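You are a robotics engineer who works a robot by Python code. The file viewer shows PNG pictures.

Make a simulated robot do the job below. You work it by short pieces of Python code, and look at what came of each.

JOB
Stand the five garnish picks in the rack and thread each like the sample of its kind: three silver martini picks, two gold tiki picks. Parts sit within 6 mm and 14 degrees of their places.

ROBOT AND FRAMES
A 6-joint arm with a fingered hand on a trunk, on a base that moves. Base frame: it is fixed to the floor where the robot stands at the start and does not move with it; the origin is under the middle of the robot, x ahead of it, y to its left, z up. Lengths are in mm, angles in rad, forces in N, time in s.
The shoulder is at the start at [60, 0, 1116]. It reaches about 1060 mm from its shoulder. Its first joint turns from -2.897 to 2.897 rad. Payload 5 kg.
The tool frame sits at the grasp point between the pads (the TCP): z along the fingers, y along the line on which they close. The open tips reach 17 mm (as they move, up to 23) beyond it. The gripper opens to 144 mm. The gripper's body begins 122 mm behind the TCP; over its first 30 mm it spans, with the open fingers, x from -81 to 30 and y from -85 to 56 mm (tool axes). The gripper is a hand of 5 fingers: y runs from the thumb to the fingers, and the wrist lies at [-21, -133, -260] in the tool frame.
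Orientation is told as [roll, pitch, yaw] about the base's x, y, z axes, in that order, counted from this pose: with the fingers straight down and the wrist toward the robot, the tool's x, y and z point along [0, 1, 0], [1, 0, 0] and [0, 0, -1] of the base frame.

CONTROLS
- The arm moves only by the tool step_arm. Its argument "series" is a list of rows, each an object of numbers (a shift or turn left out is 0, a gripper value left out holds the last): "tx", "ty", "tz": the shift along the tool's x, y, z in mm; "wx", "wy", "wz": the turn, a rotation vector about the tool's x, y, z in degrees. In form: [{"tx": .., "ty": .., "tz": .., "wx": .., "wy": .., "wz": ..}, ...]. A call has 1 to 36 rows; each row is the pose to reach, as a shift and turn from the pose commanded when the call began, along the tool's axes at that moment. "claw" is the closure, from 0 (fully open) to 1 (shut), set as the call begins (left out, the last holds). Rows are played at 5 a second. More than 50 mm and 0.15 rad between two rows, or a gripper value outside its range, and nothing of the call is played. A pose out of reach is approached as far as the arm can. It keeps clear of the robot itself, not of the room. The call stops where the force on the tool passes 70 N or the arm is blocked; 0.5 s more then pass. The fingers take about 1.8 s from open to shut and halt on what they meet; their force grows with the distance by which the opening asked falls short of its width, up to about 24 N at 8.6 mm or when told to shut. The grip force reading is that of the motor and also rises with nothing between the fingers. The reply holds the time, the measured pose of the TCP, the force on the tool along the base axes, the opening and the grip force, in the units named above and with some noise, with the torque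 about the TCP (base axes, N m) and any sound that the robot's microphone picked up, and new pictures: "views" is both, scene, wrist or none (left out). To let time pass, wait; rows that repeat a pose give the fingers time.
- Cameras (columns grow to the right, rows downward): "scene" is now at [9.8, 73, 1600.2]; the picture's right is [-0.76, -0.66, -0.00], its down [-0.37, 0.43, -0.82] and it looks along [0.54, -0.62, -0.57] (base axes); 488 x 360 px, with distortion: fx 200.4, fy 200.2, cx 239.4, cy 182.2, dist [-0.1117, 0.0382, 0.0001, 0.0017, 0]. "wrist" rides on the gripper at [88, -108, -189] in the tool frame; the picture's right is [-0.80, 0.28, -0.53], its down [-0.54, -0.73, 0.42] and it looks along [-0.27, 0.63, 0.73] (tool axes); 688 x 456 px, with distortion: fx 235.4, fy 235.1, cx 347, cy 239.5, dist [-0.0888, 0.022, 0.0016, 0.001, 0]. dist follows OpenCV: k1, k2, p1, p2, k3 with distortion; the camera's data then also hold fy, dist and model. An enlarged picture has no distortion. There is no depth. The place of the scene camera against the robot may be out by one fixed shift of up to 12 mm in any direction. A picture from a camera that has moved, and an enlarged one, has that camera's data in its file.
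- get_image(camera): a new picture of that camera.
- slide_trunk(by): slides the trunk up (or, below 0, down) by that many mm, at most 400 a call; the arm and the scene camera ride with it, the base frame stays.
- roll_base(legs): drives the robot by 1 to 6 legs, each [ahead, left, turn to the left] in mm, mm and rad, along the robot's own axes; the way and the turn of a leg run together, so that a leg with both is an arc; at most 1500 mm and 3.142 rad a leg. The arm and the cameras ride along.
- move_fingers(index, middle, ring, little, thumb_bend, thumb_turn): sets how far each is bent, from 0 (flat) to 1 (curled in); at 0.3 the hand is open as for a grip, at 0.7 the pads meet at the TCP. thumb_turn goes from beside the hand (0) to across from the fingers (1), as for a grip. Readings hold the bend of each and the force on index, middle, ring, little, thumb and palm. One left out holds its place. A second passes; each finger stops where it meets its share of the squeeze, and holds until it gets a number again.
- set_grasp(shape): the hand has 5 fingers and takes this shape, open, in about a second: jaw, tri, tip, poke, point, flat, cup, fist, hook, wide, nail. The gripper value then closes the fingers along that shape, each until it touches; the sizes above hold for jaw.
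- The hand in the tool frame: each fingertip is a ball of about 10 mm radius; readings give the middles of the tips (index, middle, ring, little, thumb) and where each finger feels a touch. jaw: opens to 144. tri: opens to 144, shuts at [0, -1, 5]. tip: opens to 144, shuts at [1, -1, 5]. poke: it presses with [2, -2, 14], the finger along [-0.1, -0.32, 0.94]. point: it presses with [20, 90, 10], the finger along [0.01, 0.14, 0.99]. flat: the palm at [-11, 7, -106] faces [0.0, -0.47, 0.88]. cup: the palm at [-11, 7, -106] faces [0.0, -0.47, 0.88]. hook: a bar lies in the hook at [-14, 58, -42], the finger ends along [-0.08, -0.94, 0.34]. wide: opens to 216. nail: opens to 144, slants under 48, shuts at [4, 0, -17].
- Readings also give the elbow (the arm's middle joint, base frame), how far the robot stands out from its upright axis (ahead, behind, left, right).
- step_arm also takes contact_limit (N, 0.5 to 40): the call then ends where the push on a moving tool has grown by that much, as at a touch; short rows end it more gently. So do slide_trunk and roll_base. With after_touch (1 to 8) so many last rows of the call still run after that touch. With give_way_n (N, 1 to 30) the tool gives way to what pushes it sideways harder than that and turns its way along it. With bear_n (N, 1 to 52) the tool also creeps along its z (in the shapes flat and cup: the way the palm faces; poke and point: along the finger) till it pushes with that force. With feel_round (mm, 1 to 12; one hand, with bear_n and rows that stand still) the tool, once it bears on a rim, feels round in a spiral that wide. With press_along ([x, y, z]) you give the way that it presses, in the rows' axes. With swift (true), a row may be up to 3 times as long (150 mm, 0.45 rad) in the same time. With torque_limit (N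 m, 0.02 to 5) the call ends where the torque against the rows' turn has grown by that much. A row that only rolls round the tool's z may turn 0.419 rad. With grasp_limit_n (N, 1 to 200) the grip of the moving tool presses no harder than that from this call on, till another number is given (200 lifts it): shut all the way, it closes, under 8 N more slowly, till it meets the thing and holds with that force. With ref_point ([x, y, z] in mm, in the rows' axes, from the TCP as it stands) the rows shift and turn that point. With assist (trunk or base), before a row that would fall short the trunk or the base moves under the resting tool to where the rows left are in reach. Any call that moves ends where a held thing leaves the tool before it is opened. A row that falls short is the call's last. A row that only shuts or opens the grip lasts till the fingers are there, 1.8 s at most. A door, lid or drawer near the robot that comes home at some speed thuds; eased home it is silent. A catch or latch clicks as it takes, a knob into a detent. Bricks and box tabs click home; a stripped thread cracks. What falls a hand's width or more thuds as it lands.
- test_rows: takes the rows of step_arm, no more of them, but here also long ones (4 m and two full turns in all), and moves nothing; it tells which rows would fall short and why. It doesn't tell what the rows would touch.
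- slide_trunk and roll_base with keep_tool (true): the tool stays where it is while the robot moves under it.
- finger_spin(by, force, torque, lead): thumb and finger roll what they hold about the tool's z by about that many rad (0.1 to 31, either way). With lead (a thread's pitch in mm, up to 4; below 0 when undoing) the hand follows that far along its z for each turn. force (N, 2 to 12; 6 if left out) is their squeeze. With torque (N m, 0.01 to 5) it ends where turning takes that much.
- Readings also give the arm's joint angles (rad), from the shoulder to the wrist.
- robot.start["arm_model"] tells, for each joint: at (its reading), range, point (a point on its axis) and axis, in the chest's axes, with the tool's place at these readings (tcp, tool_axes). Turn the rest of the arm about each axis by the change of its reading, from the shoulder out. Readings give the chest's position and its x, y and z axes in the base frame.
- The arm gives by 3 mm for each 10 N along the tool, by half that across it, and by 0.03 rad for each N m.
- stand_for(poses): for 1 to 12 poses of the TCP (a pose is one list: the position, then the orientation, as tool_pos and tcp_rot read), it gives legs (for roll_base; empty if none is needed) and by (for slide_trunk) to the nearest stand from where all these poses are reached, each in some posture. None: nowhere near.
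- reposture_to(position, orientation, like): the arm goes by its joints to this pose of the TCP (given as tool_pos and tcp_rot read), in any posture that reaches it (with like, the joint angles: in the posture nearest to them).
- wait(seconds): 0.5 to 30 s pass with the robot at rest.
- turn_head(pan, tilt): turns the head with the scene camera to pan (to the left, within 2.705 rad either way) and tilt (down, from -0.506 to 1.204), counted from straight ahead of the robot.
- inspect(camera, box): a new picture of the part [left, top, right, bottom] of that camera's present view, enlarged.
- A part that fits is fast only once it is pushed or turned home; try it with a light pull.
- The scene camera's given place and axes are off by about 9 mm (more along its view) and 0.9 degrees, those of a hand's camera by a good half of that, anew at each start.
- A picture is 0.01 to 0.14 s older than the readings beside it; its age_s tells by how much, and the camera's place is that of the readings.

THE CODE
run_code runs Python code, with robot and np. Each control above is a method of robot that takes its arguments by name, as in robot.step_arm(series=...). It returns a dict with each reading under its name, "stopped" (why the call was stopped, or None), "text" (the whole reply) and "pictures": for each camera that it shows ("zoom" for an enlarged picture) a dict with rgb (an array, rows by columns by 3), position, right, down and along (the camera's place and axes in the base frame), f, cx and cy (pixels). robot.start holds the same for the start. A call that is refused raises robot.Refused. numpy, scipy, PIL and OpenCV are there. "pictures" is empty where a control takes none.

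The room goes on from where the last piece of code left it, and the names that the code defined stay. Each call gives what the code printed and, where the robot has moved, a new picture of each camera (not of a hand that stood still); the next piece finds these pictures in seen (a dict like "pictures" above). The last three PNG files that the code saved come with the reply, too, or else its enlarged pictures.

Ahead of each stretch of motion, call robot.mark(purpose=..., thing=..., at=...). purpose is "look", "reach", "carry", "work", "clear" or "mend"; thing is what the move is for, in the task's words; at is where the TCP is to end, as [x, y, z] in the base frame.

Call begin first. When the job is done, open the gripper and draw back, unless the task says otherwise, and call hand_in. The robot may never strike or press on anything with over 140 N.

Request:
begin()

```text
The code runs in /workdir/runs/start0.
t: 0.0
tool_pos: [-52.5, -370.1, 1169.5]
tcp_rot: [0.0, -0.001, -0.001]
wrist_force: [-0.5, 0.2, 0.5]
ft_torque: [0.03, -0.01, 0.0]
grip_width: 143.6
grip_force: 0.0
shape: jaw
bend: [0.3, 0.3, 0.3, 0.3, 0.3, 0.97]
finger forces: [0.0, 0.0, 0.0, 0.1, 0.0, 0.0]
fingertips: [[9.7, 81.4, 4.2], [-15.7, 81.9, 5.7], [-39.2, 83.4, -0.3], [-61.2, 79.4, -26.7], [-0.1, -84.1, 3.0]]
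joint angles: [2.131, 0.031, 0.0, 1.726, -0.208, 2.157, -2.887]
elbow: [33.3, -42.0, 1469.3]
trunk travel left (down, up): [-525.0, 65.0]
robot x, y, heading: [-0.9, -1.1, 0.0]
stands out: [319.0, 319.0, 319.0, 458.0]
chest position: [-1.5, -1.3, 1115.9]
chest axes: [[1.0, 0.0, 0.0009], [0.0, 1.0, 0.0006], [-0.0009, -0.0006, 1.0]]
head pan, tilt: [-0.855, 0.607]
at 0 s; pictures: scene, wrist
```

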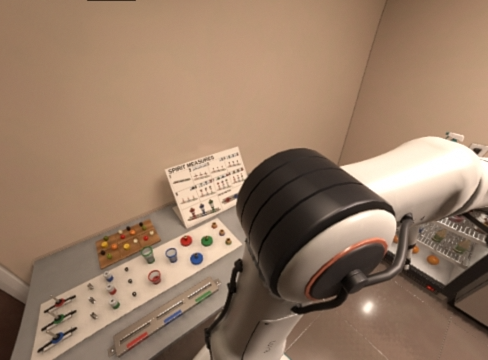

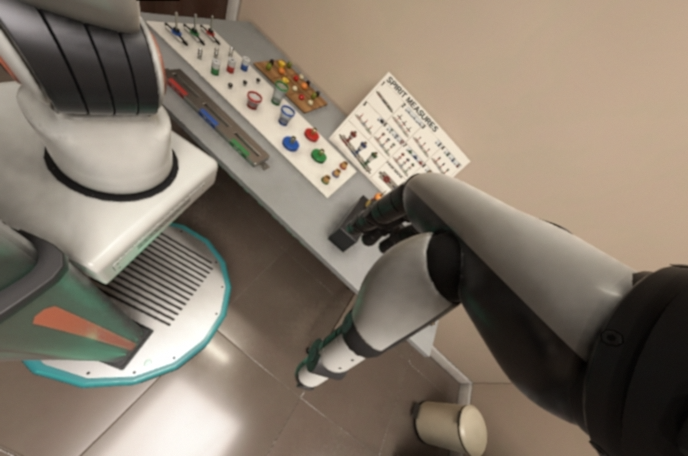

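```python
print(robot.start.keys())
print(robot.start['text'])
print(robot.start['arm_model'])
for k,v in robot.start['pictures'].items():
    print(k,{a:b for a,b in v.items() if a!='rgb'})
r=robot.inspect(camera='scene',box=[20,190,250,360])
r=robot.inspect(camera='wrist',box=[130,0,480,280])
```

```text
dict_keys(['stopped', 'text', 't', 'tool_pos', 'tcp_rot', 'wrist_force', 'ft_torque', 'grip_width', 'grip_force', 'shape', 'bend', 'finger forces', 'fingertips', 'joint angles', 'elbow', 'trunk travel left (down, up)', 'robot x, y, heading', 'stands out', 'chest position', 'chest axes', 'head pan, tilt', 'pictures', 'arm_model'])
t: 0.0
tool_pos: [-52.5, -370.1, 1169.5]
tcp_rot: [0.0, -0.001, -0.001]
wrist_force: [-0.5, 0.2, 0.5]
ft_torque: [0.03, -0.01, 0.0]
grip_width: 143.6
grip_force: 0.0
shape: jaw
bend: [0.3, 0.3, 0.3, 0.3, 0.3, 0.97]
finger forces: [0.0, 0.0, 0.0, 0.1, 0.0, 0.0]
fingertips: [[9.7, 81.4, 4.2], [-15.7, 81.9, 5.7], [-39.2, 83.4, -0.3], [-61.2, 79.4, -26.7], [-0.1, -84.1, 3.0]]
joint angles: [2.131, 0.031, 0.0, 1.726, -0.208, 2.157, -2.887]
elbow: [33.3, -42.0, 1469.3]
trunk travel left (down, up): [-525.0, 65.0]
robot x, y, heading: [-0.9, -1.1, 0.0]
stands out: [319.0, 319.0, 319.0, 458.0]
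chest position: [-1.5, -1.3, 1115.9]
chest axes: [[1.0, 0.0, 0.0009], [0.0, 1.0, 0.0006], [-0.0009, -0.0006, 1.0]]
head pan, tilt: [-0.855, 0.607]
{'at': [2.13105, 0.03107, 0.0, 1.72683, -0.20717, 2.15758, -2.8873], 'range': [[-2.86234, 2.86234], [-1.46608, 2.05949], [0.0, 0.0], [0.03491, 2.56563], [-2.86234, 2.86234], [-2.86234, 2.86234], [-3.00197, 3.00197]], 'point': [[60.8, 0.5, -171.4], [61.0, 0.6, 0.2], [59.3, -2.1, 106.3], [34.6, -41.6, 352.6], [-37.8, -157.1, 366.7], [-183.5, -389.3, 315.1], [-141.4, -389.4, 259.1]], 'axis': [[-0.0009, -0.0006, -1.0], [0.8471, -0.5314, -0.0004], [0.0, 0.0, 0.0], [0.8471, -0.5314, -0.0004], [-0.5223, -0.8324, -0.1851], [0.4741, -0.8387, -0.2679], [0.6012, -0.0012, -0.7991]], 'slides': [False, False, False, False, False, False, False], 'tcp': [-50.3, -368.4, 54.8], 'tool_axes': [[0.0008, 1.0, -0.0009], [1.0, -0.0008, -0.0008], [-0.0008, -0.0009, -1.0]]}
scene {'position': array([   9.8,   73. , 1600.2]), 'right': array([-0.7552, -0.6555, -0.001 ]), 'down': array([-0.373 ,  0.431 , -0.8217]), 'along': array([ 0.5391, -0.6201, -0.57  ]), 'f': 200.4, 'cx': 239.4, 'cy': 182.2, 'fy': 200.2, 'dist': array([-1.117e-01,  3.820e-02,  1.000e-04,  1.700e-03,  0.000e+00]), 'model': 'radial', 'age_s': 0.042}
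wrist {'position': array([-161.1, -281.8, 1358.8]), 'right': array([ 0.2821, -0.7967,  0.5344]), 'down': array([-0.7259, -0.5415, -0.424 ]), 'along': array([ 0.6272, -0.2683, -0.7312]), 'f': 235.4, 'cx': 347.0, 'cy': 239.5, 'fy': 235.1, 'dist': array([-0.0888,  0.022 ,  0.0016,  0.001 ,  0.    ]), 'model': 'radial', 'age_s': 0.038}
at 0 s; pictures: 002_zoom.png, 003_zoom.png
```

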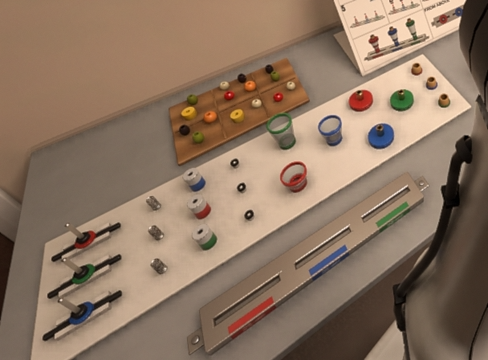

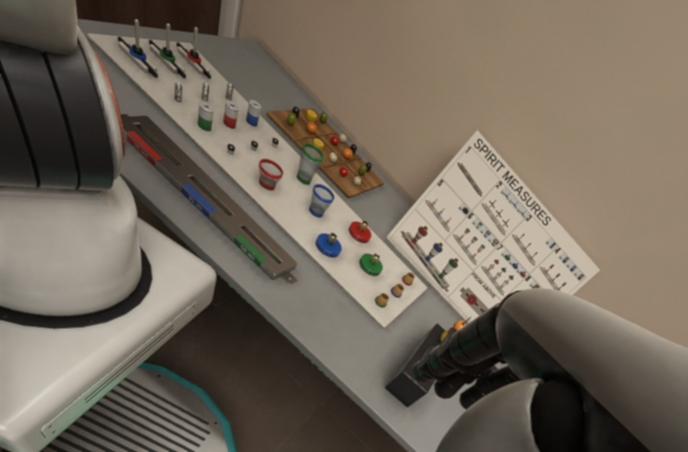

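```python
r=robot.inspect(camera='wrist',box=[300,150,450,270])
r=robot.inspect(camera='scene',box=[85,205,175,275])
r=robot.inspect(camera='scene',box=[155,135,265,235])
print({a:b for a,b in r['pictures']['zoom'].items() if a!='rgb'}, r['pictures']['zoom']['rgb'].shape)
```

```text
{'position': array([   9.8,   73. , 1600.2]), 'right': array([-0.7552, -0.6555, -0.001 ]), 'down': array([-0.373 ,  0.431 , -0.8217]), 'along': array([ 0.5391, -0.6201, -0.57  ]), 'f': 700.2, 'cx': 350.7, 'cy': 169.6, 'age_s': 0.042} (360, 488, 3)
at 0 s; pictures: 004_zoom.png, 005_zoom.png, 006_zoom.png
```

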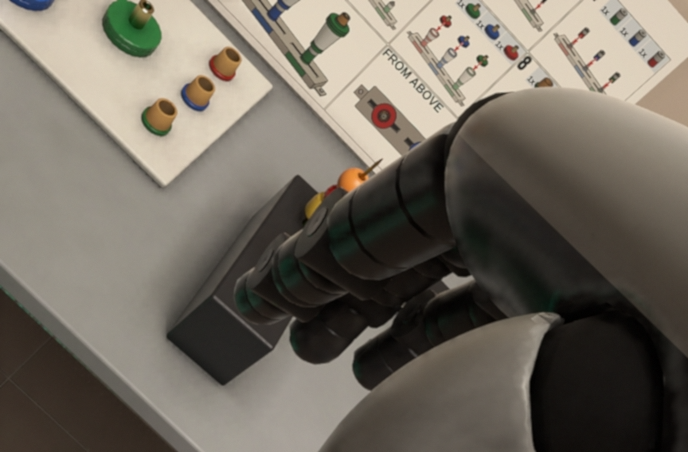

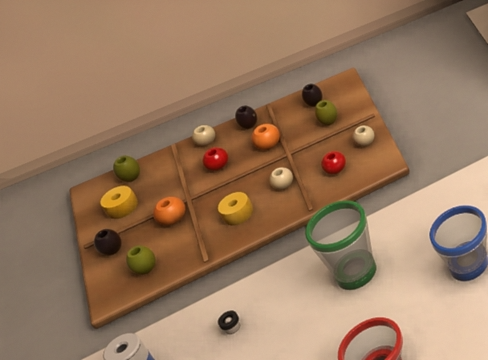

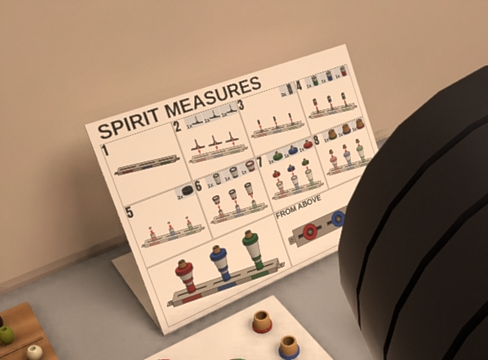

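```python
import cv2, numpy as np
from scipy.spatial.transform import Rotation as Rot
from PIL import Image
np.set_printoptions(precision=2, suppress=True, linewidth=150)
def ray(p,u,v):
    fx=p['f']; fy=p.get('fy',fx)
    if 'dist' in p and p['dist'] is not None:
        K=np.array([[fx,0,p['cx']],[0,fy,p['cy']],[0,0,1.]])
        xy=cv2.undistortPointsIter(np.array([[[u,v]]],float),K,np.array(p['dist']),None,None,(3,100,1e-9))[0,0]
    else: xy=[(u-p['cx'])/fx,(v-p['cy'])/fy]
    d=xy[0]*np.array(p['right'])+xy[1]*np.array(p['down'])+np.array(p['along'])
    return np.array(p['position'],float), d/np.linalg.norm(d)
def proj(p,X):
    X=np.atleast_2d(np.array(X,float))-p['position']
    c=np.stack([X@p['right'],X@p['down'],X@p['along']],1)
    fx=p['f']; fy=p.get('fy',fx)
    K=np.array([[fx,0,p['cx']],[0,fy,p['cy']],[0,0,1.]])
    d=np.array(p['dist']) if 'dist' in p else np.zeros(5)
    return cv2.projectPoints(c,np.zeros(3),np.zeros(3),K,d)[0][:,0].squeeze()
def onz(p,u,v,z):
    o,d=ray(p,u,v); return o+d*(z-o[2])/d[2]
def tri(*obs):
    A=np.zeros((3,3));b=np.zeros(3);rs=[]
    for p,u,v in obs:
        o,d=ray(p,u,v);M=np.eye(3)-np.outer(d,d);A+=M;b+=M@o;rs.append((o,M))
    X=np.linalg.solve(A,b)
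    return X,np.array([np.linalg.norm(M@(X-o)) for o,M in rs])
S0=robot.start['pictures']['scene'];W0=robot.start['pictures']['wrist']
for n,a,b in [('red',(186,241),(311,134)),('blue',(196,258),(291,144)),('green',(207,241),(318,156)),('rackend',(112,352),(166,70)),('boardc',(161,240),(327,105)),('boardd',(100,269),(253,65))]:
    print(n,tri((S0,*a),(W0,*b)))
for n,b in [('blockc',(343,251)),('blockd',(329,238)),('tablecorner',(430,357)),('t2',(437,322)),('edge',(355,291)),('edge',(200,150))]:
    print(n,onz(W0,*b,850))
```

```text
red (array([ 570.75, -202.23,  869.33]), array([6.3, 6.3]))
blue (array([ 469.45, -176.66,  863.9 ]), array([7.29, 7.29]))
green (array([ 499.87, -266.15,  866.8 ]), array([7.75, 7.75]))
rackend (array([407.56, 204.63, 861.5 ]), array([2.28, 2.28]))
boardc (array([ 663.24, -154.68,  909.86]), array([37.21, 37.21]))
boardd (array([744.4 , 131.38, 842.23]), array([5.9, 5.9]))
blockc [ 231.28 -469.83  850.  ]
blockd [ 242.47 -416.62  850.  ]
tablecorner [  78.88 -844.83  850.  ]
t2 [ 199.05 -865.11  850.  ]
edge [ 140.13 -543.36  850.  ]
edge [247.79 -18.81 850.  ]
at 0 s; pictures: none, as the robot has not moved
```

```python
R0=np.array([[0,1,0],[1,0,0],[0,0,-1.]]).T
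def Rof(rpy): return Rot.from_euler('xyz',rpy).as_matrix()@R0
def rpyof(R): return Rot.from_matrix(R@R0.T).as_euler('xyz')
class St: pass
st=St(); st.r=robot.start; st.p=np.array(robot.start['tool_pos'],float); st.R=Rof(robot.start['tcp_rot'])
def upd(r):
    st.r=r; st.p=np.array(r['tool_pos'],float); st.R=Rof(r['tcp_rot']); return r
def rows_of(poses,p0=None,Rr=None):
    p0=st.p if p0 is None else p0; Rr=st.R if Rr is None else Rr
    rows=[]
    for p,R in poses:
        t=Rr.T@(np.array(p)-p0); w=np.degrees(Rot.from_matrix(Rr.T@R).as_rotvec())
        rows.append(dict(tx=float(t[0]),ty=float(t[1]),tz=float(t[2]),wx=float(w[0]),wy=float(w[1]),wz=float(w[2])))
    return rows
def slerp(Ra,Rb,s): return Ra@Rot.from_rotvec(Rot.from_matrix(Ra.T@Rb).as_rotvec()*s).as_matrix()
def path(wps,step=42.,astep=0.125,blend=30.,ease=True,start=None):
    """wps: list of (p,R); rounded corners, eased ends"""
    P=[st.p if start is None else start[0]]+[np.array(w[0],float) for w in wps]; Rs=[st.R if start is None else start[1]]+[w[1] for w in wps]
    pts=[];rs=[]
    n=len(P)-1
    L=[np.linalg.norm(P[i+1]-P[i]) for i in range(n)]
    def at(i,s): return P[i]+(P[i+1]-P[i])*s, slerp(Rs[i],Rs[i+1],s)
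    for i in range(n):
        a=0 if i==0 else min(blend/max(L[i],1e-6),0.45); b=1 if i==n-1 else 1-min(blend/max(L[i],1e-6),0.45)
        for s in np.linspace(a,b,30):
            p,R=at(i,s);pts.append(p);rs.append(R)
        if i<n-1:
            a2=min(blend/max(L[i+1],1e-6),0.45)
            for s in np.linspace(0,1,16)[1:-1]:
                p1,R1=at(i,b+(1-b)*s);p2,R2=at(i+1,a2*s)
                pts.append(p1*(1-s)+p2*s);rs.append(slerp(R1,R2,s))
    c=[0]
    for i in range(1,len(pts)):
        c.append(c[-1]+max(np.linalg.norm(pts[i]-pts[i-1])/step,np.linalg.norm(Rot.from_matrix(rs[i-1].T@rs[i]).as_rotvec())/astep,1e-9))
    c=np.array(c);T=c[-1]
    if ease and T>1.5:
        N=int(np.ceil(T+1.2)); w=np.ones(N); w[0]=0.5; w[-1]=0.3
    else:
        N=max(1,int(np.ceil(T))); w=np.ones(N)
    u=np.cumsum(w)/w.sum()*T
    out=[]
    for x in u:
        i=min(max(np.searchsorted(c,x),1),len(c)-1); s=np.clip((x-c[i-1])/(c[i]-c[i-1]),0,1)
        out.append((pts[i-1]*(1-s)+pts[i]*s,slerp(rs[i-1],rs[i],s)))
    return out
def brief(r):
    print('t',r['t'],'pos',r['tool_pos'],'rot',r['tcp_rot'],'F',r['wrist_force'],'w',r['grip_width'],'gf',r['grip_force'],'ff',r['finger forces'],'stopped',r['stopped'])
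def go(wps,step=42.,astep=0.125,blend=30.,ease=True,quiet=False,**kw):
    ps=path(wps,step,astep,blend,ease)
    r=upd(robot.step_arm(series=rows_of(ps),**kw))
    if not quiet: brief(r)
    return r
def test(wps,**kw):
    ps=path(wps,**kw); print(len(ps),'rows'); r=robot.test_rows(series=rows_of(ps)); print(r['text']); return r
tgt=[([130,-680,1150],Rof([0,0,-0.2]))]
test(tgt)
```

```text
10 rows
every row is in reach
fingertips at the last pose, as now bent (base frame): [[212.0, -686.0, 1146.0], [208.0, -711.0, 1145.0], [205.0, -734.0, 1151.0], [198.0, -755.0, 1177.0], [50.0, -662.0, 1148.0]]
at 0 s; pictures: scene, wrist
```

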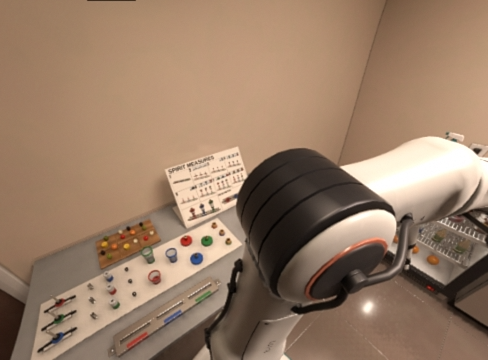

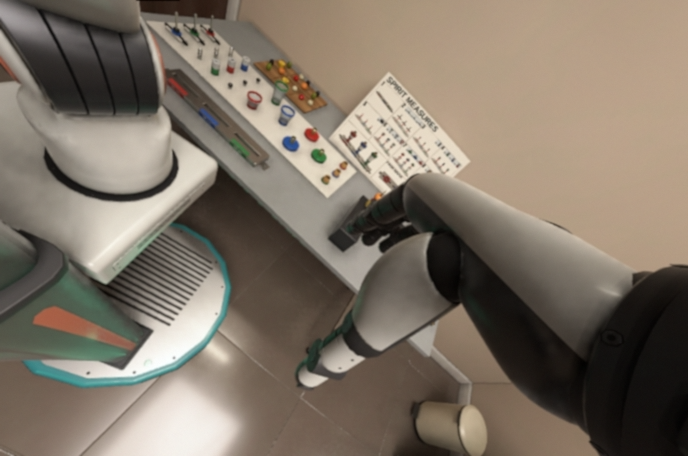

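```python
robot.mark(purpose='look',thing='garnish picks, samples and rack',at=[130,-680,1150])
r=go(tgt)
print(r['text'])
```

```text
t 2.5 pos [132.1, -679.6, 1150.9] rot [0.008, 0.002, -0.2] F [-0.8, -0.4, -0.3] w 143.6 gf 0.1 ff [0.1, 0.0, 0.0, 0.0, 0.0, 0.1] stopped None
t: 2.5
tool_pos: [132.1, -679.6, 1150.9]
tcp_rot: [0.008, 0.002, -0.2]
wrist_force: [-0.8, -0.4, -0.3]
ft_torque: [0.0, -0.03, 0.02]
grip_width: 143.6
grip_force: 0.1
shape: jaw
bend: [0.3, 0.3, 0.3, 0.3, 0.3, 0.97]
finger forces: [0.1, 0.0, 0.0, 0.0, 0.0, 0.1]
fingertips: [[9.7, 81.4, 4.2], [-15.7, 81.9, 5.7], [-39.2, 83.4, -0.3], [-61.5, 80.1, -26.8], [-0.1, -84.1, 3.0]]
joint angles: [1.663, 0.74, 0.0, 0.773, 0.033, 1.888, -2.051]
elbow: [36.0, -267.2, 1350.2]
joints allow a turn about the tool's z of: [2.967, -0.175]
trunk travel left (down, up): [-525.0, 65.0]
robot x, y, heading: [-0.9, -1.1, 0.0]
stands out: [319.0, 319.0, 319.0, 773.0]
chest position: [-1.0, -0.7, 1116.6]
chest axes: [[1.0, 0.0, 0.0004], [0.0, 1.0, 0.0016], [-0.0004, -0.0016, 1.0]]
head pan, tilt: [-0.855, 0.607]
at 2 s; pictures: scene, wrist
```

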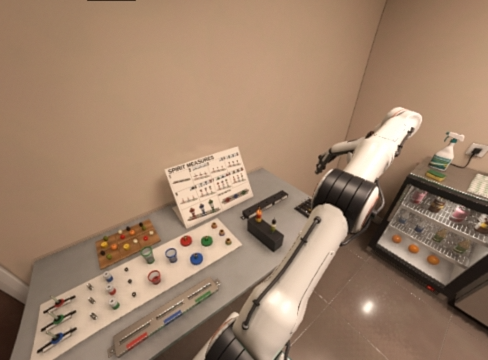

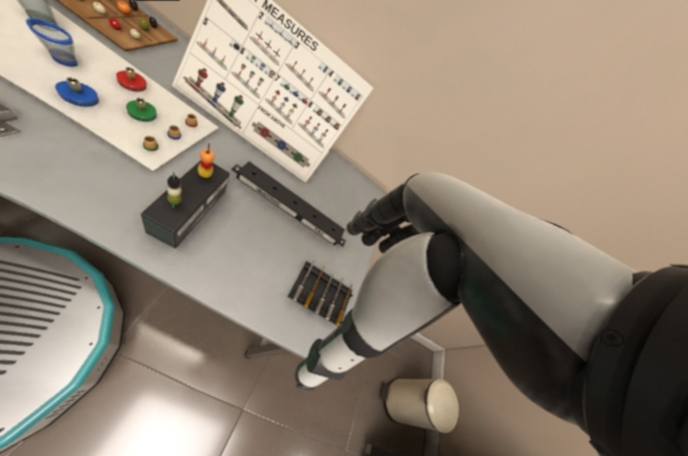

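```python
W1=seen['wrist'];S1=seen['scene']
def zoom(cam,box):
    return robot.inspect(camera=cam,box=[int(b) for b in box])['pictures']['zoom']
Za=zoom('wrist',[125,135,255,255])
Zb=zoom('wrist',[225,155,355,255])
Zc=zoom('wrist',[265,250,380,335])
```

```text
at 2 s; pictures: 011_zoom.png, 012_zoom.png, 013_zoom.png
```

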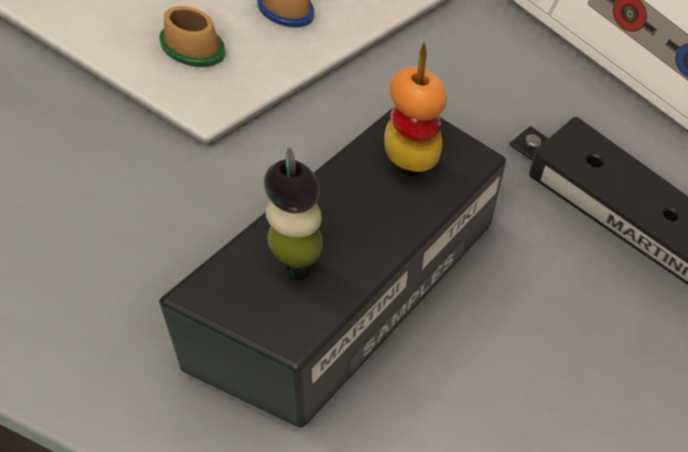

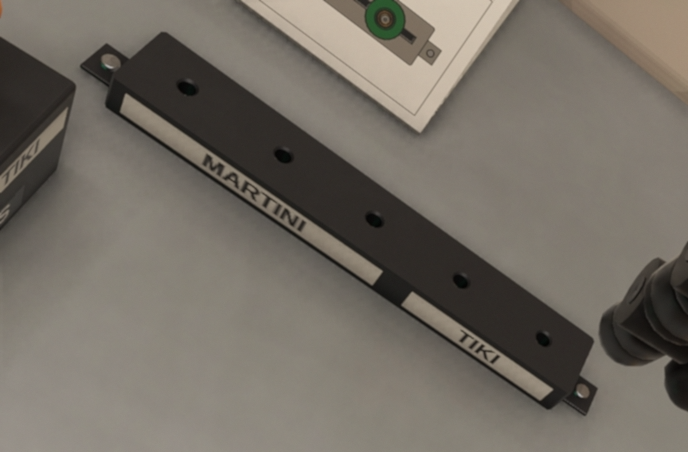

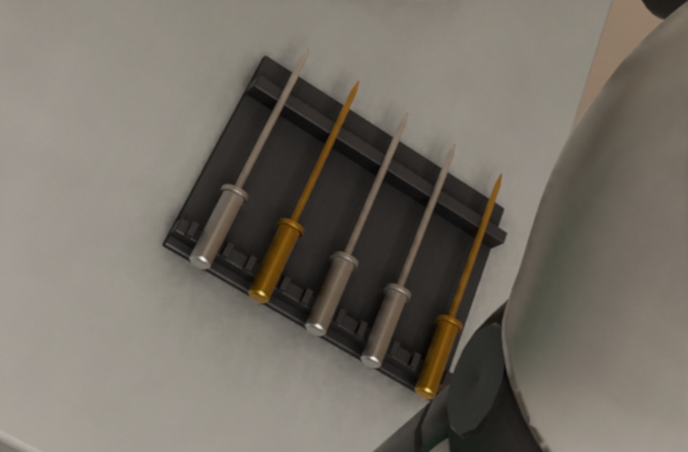

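```python
Sa=zoom('scene',[230,180,322,255])
Zd=zoom('wrist',[150,135,240,225])
Sb=zoom('scene',[88,213,168,273])
for z in (Za,Zb,Zc,Sa,Zd,Sb): print({a:b for a,b in z.items() if a!='rgb'})
```

```text
{'position': array([  43.8, -572.7, 1340.2]), 'right': array([ 0.12, -0.84,  0.53]), 'down': array([-0.82, -0.38, -0.42]), 'along': array([ 0.56, -0.38, -0.74]), 'f': 814.4, 'cx': 924.0, 'cy': 395.9, 'age_s': 0.043}
{'position': array([  43.8, -572.7, 1340.2]), 'right': array([ 0.12, -0.84,  0.53]), 'down': array([-0.82, -0.38, -0.42]), 'along': array([ 0.56, -0.38, -0.74]), 'f': 1025.7, 'cx': 602.5, 'cy': 383.3, 'age_s': 0.043}
{'position': array([  43.8, -572.7, 1340.2]), 'right': array([ 0.12, -0.84,  0.53]), 'down': array([-0.82, -0.38, -0.42]), 'along': array([ 0.56, -0.38, -0.74]), 'f': 1219.0, 'cx': 474.9, 'cy': -54.3, 'age_s': 0.043}
{'position': array([  10.5,   71.3, 1600.3]), 'right': array([-0.76, -0.66, -0.  ]), 'down': array([-0.37,  0.43, -0.82]), 'along': array([ 0.54, -0.62, -0.57]), 'f': 931.8, 'cx': 68.4, 'cy': 10.3, 'age_s': 0.047}
{'position': array([  43.8, -572.7, 1340.2]), 'right': array([ 0.12, -0.84,  0.53]), 'down': array([-0.82, -0.38, -0.42]), 'along': array([ 0.56, -0.38, -0.74]), 'f': 1083.3, 'cx': 1084.1, 'cy': 520.6, 'age_s': 0.043}
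{'position': array([  10.5,   71.3, 1600.3]), 'right': array([-0.76, -0.66, -0.  ]), 'down': array([-0.37,  0.43, -0.82]), 'along': array([ 0.54, -0.62, -0.57]), 'f': 1076.7, 'cx': 878.6, 'cy': -167.6, 'age_s': 0.047}
at 2 s; pictures: 014_zoom.png, 015_zoom.png, 016_zoom.png
```

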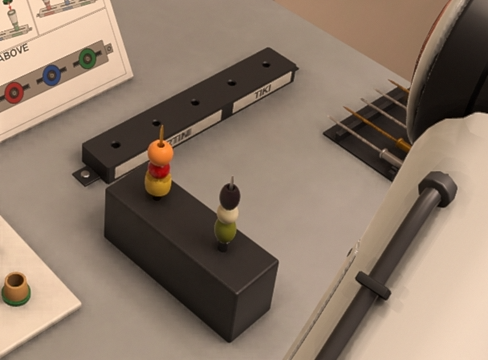

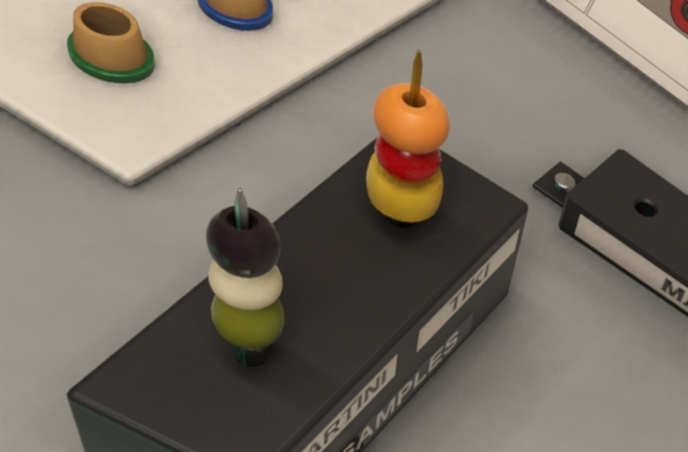

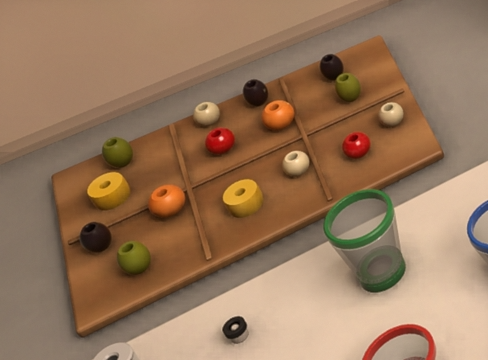

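```python
hb=[(187,87),(284,155),(374,219),(461,280),(544,339)]
hs=[(116,145),(157,123),(195,102),(231,83),(266,65)]
H=[]
for a,b in zip(hb,hs):
    X,e=tri((Zb,*a),(Sa,*b));H.append(X);print(X,e)
print(np.linalg.norm(np.diff(H,axis=0),axis=1))
print('tiki tip',tri((Zd,419,50),(Sa,162,124)))
print('tiki base',tri((Zd,404,218),(Sa,158,197)))
print('mart tip',tri((Zd,240,188),(Sa,232,176)))
print('mart base',tri((Zd,252,355),(Sa,223,246)))
print('blk corner top',tri((Za,161,301),(Sa,235,292)))
print('blk corner bot',tri((Za,183,372),(Sa,230,343)))
print('blk corner top2',tri((Za,299,367),(Sa,279,261)))
print('blk corner bot2',tri((Za,301,426),(Sa,271,309)))
print('rack tab',tri((Zb,111,62),(Sa,86,174)))
print('tip1',tri((Zc,308,48),(Sa,330,115)))
print('tip2',tri((Zc,358,81),(Sa,343,106)))
print('tip3',tri((Zc,407,113),(Sa,360,98)))
print('tip4',tri((Zc,454,143),(Sa,375,89)))
print('tip5',tri((Zc,500,174),(Sa,389,80)))
print('collar1',tri((Zc,235,192),(Sa,385,153)))
print('tray corner',tri((Zc,265,56),(Sa,322,134)))
```

```text
[ 465.11 -536.14  884.33] [7.5 7.5]
[ 452.4  -595.17  884.05] [7.74 7.74]
[ 439.84 -653.27  883.98] [8.5 8.5]
[ 428.28 -712.65  881.99] [8.55 8.55]
[ 415.81 -772.74  880.18] [8.56 8.56]
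[60.38 59.45 60.53 61.39]
tiki tip (array([ 358.65, -464.5 , 1024.45]), array([8.71, 8.71]))
tiki base (array([ 357.68, -464.88,  933.27]), array([6.98, 6.98]))
mart tip (array([ 274.9 , -451.62, 1025.  ]), array([7.56, 7.56]))
mart base (array([ 274.  , -452.32,  936.96]), array([7.72, 7.72]))
blk corner top (array([ 238.36, -418.15,  934.69]), array([8.02, 8.02]))
blk corner bot (array([ 236.68, -418.09,  866.9 ]), array([6.48, 6.48]))
blk corner top2 (array([ 228.84, -473.54,  934.82]), array([6.24, 6.24]))
blk corner bot2 (array([ 227.56, -472.76,  869.83]), array([5.87, 5.87]))
rack tab (array([ 474.16, -495.64,  864.68]), array([7.28, 7.28]))
tip1 (array([ 309.19, -737.72,  883.96]), array([8.29, 8.29]))
tip2 (array([ 306.31, -766.66,  879.44]), array([9.18, 9.18]))
tip3 (array([ 298.76, -793.31,  879.81]), array([8.25, 8.25]))
tip4 (array([ 292.5 , -819.46,  880.63]), array([8.26, 8.26]))
tip5 (array([ 286.87, -846.75,  880.07]), array([8.92, 8.92]))
collar1 (array([ 232.85, -718.93,  886.92]), array([7.64, 7.64]))
tray corner (array([ 309.07, -725.75,  862.96]), array([8.41, 8.41]))
at 2 s; pictures: none, as the robot has not moved
```

```python
def zc(cam,u,v,k=6.):
    w,h=((688,456) if cam=='wrist' else (488,360))
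    bw,bh=w/k,h/k
    l=min(max(u-bw/2,0),w-bw);t=min(max(v-bh/2,0),h-bh)
    z=zoom(cam,[round(l),round(t),round(l+bw),round(t+bh)]); z['tool']=(st.p.copy(),st.R.copy()); z['cam']=cam
    return z
def show(z,name,scale=2,crop=None,pts=None,gamma=1.0,grid=None):
    im=z['rgb'] if isinstance(z,dict) else z
    im=(255*(im/255.)**gamma).astype(np.uint8)
    x0=y0=0
    if crop is not None:
        x0,y0,x1,y1=[int(c) for c in crop]; x0=max(x0,0);y0=max(y0,0); im=im[y0:y1,x0:x1]
    im=cv2.resize(im,None,fx=scale,fy=scale,interpolation=cv2.INTER_CUBIC)
    if grid:
        for x in range((x0//grid+1)*grid,x0+int(im.shape[1]/scale),grid):
            X=int((x-x0+.5)*scale);cv2.line(im,(X,0),(X,8),(0,255,255),1);cv2.putText(im,str(x),(X-12,20),0,0.4,(0,255,255),1)
        for y in range((y0//grid+1)*grid,y0+int(im.shape[0]/scale),grid):
            Y=int((y-y0+.5)*scale);cv2.line(im,(0,Y),(8,Y),(0,255,255),1);cv2.putText(im,str(y),(10,Y+4),0,0.4,(0,255,255),1)
    if pts is not None:
        for q in np.atleast_2d(pts):
            if np.all(np.isfinite(q)) and abs(q[0])<1e4 and abs(q[1])<1e4:
                cv2.drawMarker(im,(int(round((q[0]-x0+.5)*scale-.5)),int(round((q[1]-y0+.5)*scale-.5))),(0,255,0),cv2.MARKER_CROSS,9,1)
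    if name: Image.fromarray(im).save(name+'.png')
    return im
Sh=zc('scene',355,150,4)
P1=zc('wrist',322,292,6)
show(Sh,'a',2,gamma=0.7);show(P1,'b',2,grid=50)
print(st.r['text'])
print(proj(S1,W1['position']))
import os;print(os.listdir('.'))
```

```text
t: 2.5
tool_pos: [132.1, -679.6, 1150.9]
tcp_rot: [0.008, 0.002, -0.2]
wrist_force: [-0.8, -0.4, -0.3]
ft_torque: [0.0, -0.03, 0.02]
grip_width: 143.6
grip_force: 0.1
shape: jaw
bend: [0.3, 0.3, 0.3, 0.3, 0.3, 0.97]
finger forces: [0.1, 0.0, 0.0, 0.0, 0.0, 0.1]
fingertips: [[9.7, 81.4, 4.2], [-15.7, 81.9, 5.7], [-39.2, 83.4, -0.3], [-61.5, 80.1, -26.8], [-0.1, -84.1, 3.0]]
joint angles: [1.663, 0.74, 0.0, 0.773, 0.033, 1.888, -2.051]
elbow: [36.0, -267.2, 1350.2]
joints allow a turn about the tool's z of: [2.967, -0.175]
trunk travel left (down, up): [-525.0, 65.0]
robot x, y, heading: [-0.9, -1.1, 0.0]
stands out: [319.0, 319.0, 319.0, 773.0]
chest position: [-1.0, -0.7, 1116.6]
chest axes: [[1.0, 0.0, 0.0004], [0.0, 1.0, 0.0016], [-0.0004, -0.0016, 1.0]]
head pan, tilt: [-0.855, 0.607]
[374.12 156.18]
['now.json', '.link', '.new', 'a.png', '.mark', '.shown', 'printed.txt', 'pics', 'b.png']
at 2 s; pictures: a.png, b.png
```

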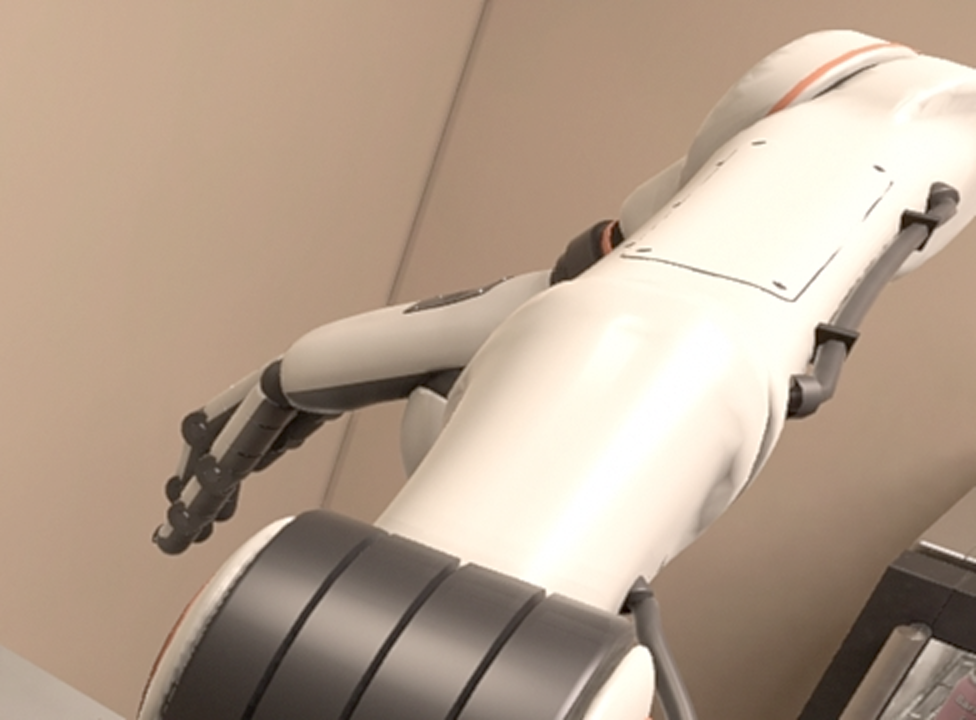

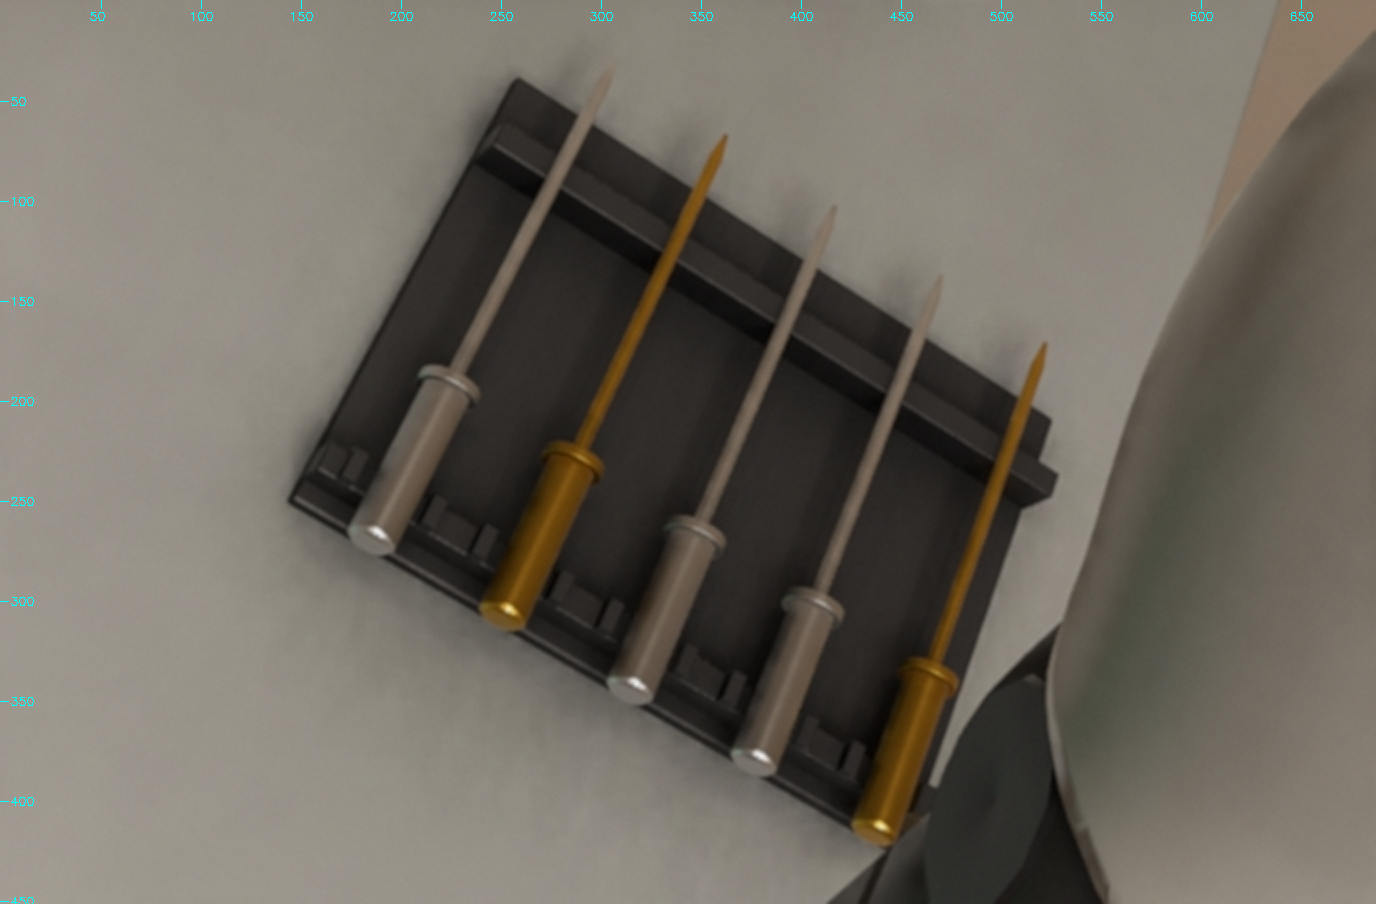

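```python
P2=zc('wrist',290,203,5.5)
P3=zc('wrist',190,192,4.4)
P4=zc('wrist',270,95,2.4)
show(P2,'a',2,grid=50,gamma=0.7);show(P3,'b',2,grid=50,gamma=0.7);show(P4,'c',2,grid=50)
print(os.listdir('pics'))
```

```text
['011_zoom.png', '001_scene.png', '021_zoom.png', '012_zoom.json', '004_zoom.png', '013_zoom.json', '000_scene.png', '003_zoom.json', '017_zoom.json', '005_zoom.png', '010_scene.png', '015_zoom.json', '010_wrist.png', '002_zoom.json', '000_wrist.json', '018_zoom.png', '000_scene.json', '001_wrist.json', '012_zoom.png', '011_zoom.json', '001_wrist.png', '014_zoom.json', '008_wrist.png', '014_zoom.png', '000_wrist.png', '020_zoom.png', '016_zoom.json', '016_zoom.png', '008_wrist.json', '018_zoom.json', '008_scene.png', '020_zoom.json', '006_zoom.json', '006_zoom.png', '004_zoom.json', '010_scene.json', '021_zoom.json', '019_zoom.json', '013_zoom.png', '008_scene.json', '003_zoom.png', '017_zoom.png', '002_zoom.png', '019_zoom.png', '010_wrist.json', '005_zoom.json', '015_zoom.png', '001_scene.json']
at 2 s; pictures: a.png, b.png, c.png
```

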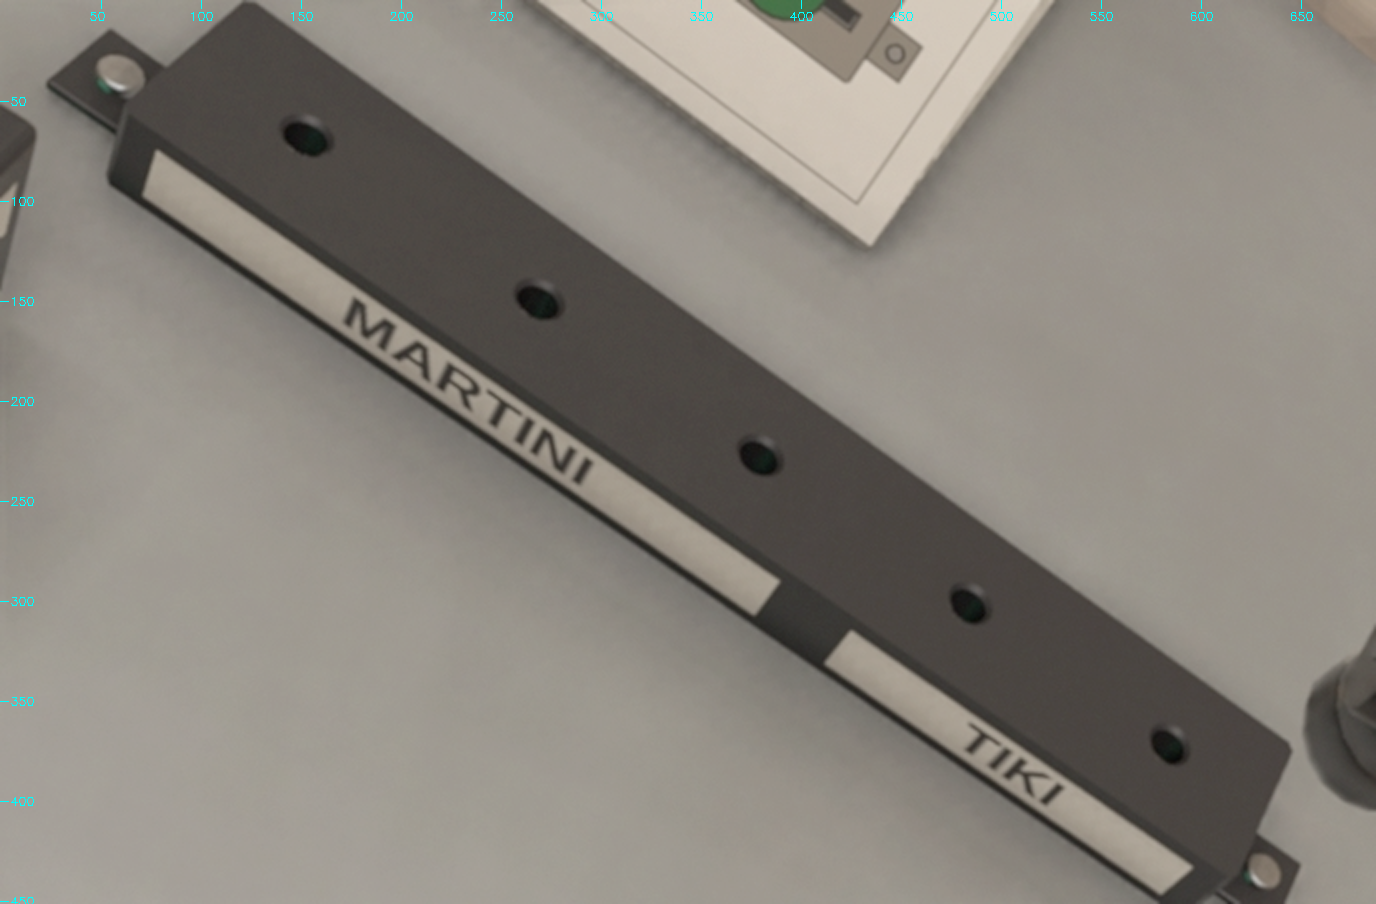

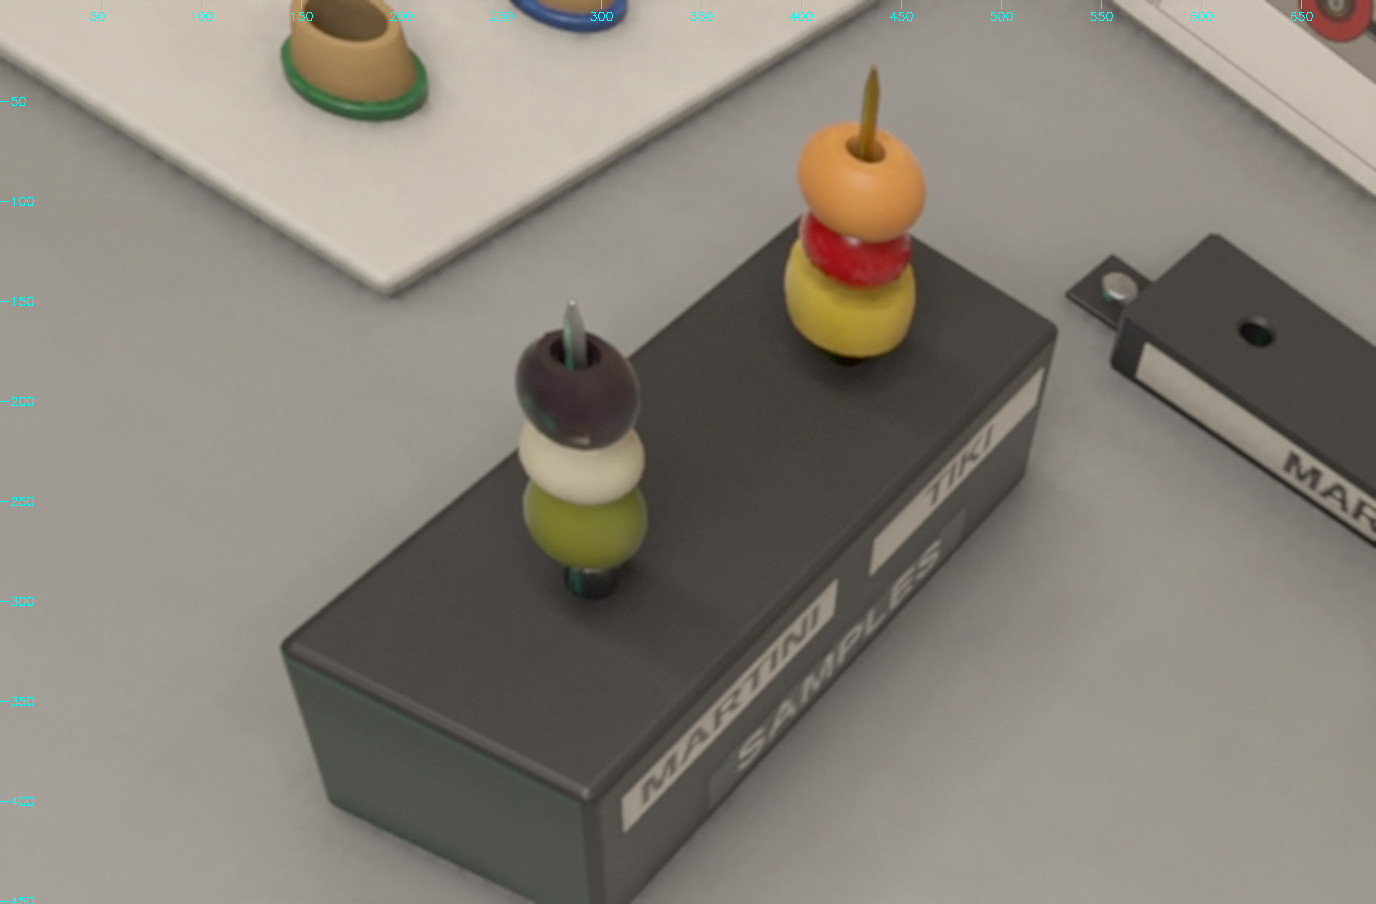

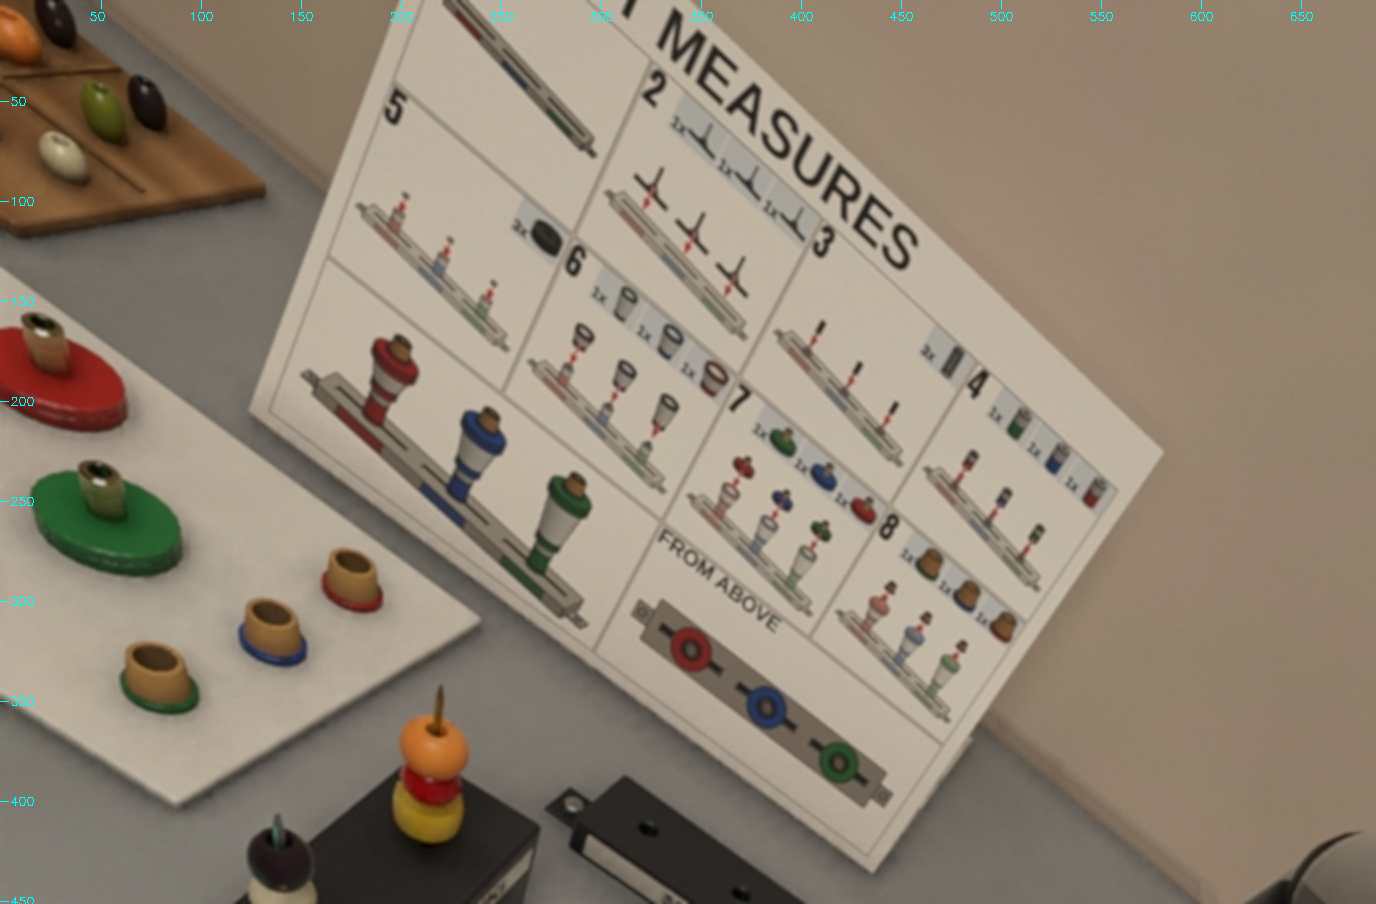

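```python
import json
def loadpic(n):
    d=json.load(open(f'pics/{n}.json')); 
    z={k:(np.array(v) if isinstance(v,list) else v) for k,v in d.items()}
    z['rgb']=np.array(Image.open(f'pics/{n}.png').convert('RGB')); return z
Q3=loadpic('003_zoom');Q4=loadpic('004_zoom')
print({a:b for a,b in Q3.items() if a!='rgb'})
Sc=zc('scene',210,190,4)
show(Q3,'a',2,grid=50);show(Q4,'b',2,grid=50,gamma=0.8);show(Sc,'c',3,grid=50)
```

```text
{'position': array([-161.1, -281.8, 1358.8]), 'right': array([ 0.28, -0.8 ,  0.53]), 'down': array([-0.73, -0.54, -0.42]), 'along': array([ 0.63, -0.27, -0.73]), 'f': 345.1, 'cx': 413.1, 'cy': 389.0, 'age_s': 0.038}
at 2 s; pictures: a.png, b.png, c.png
```

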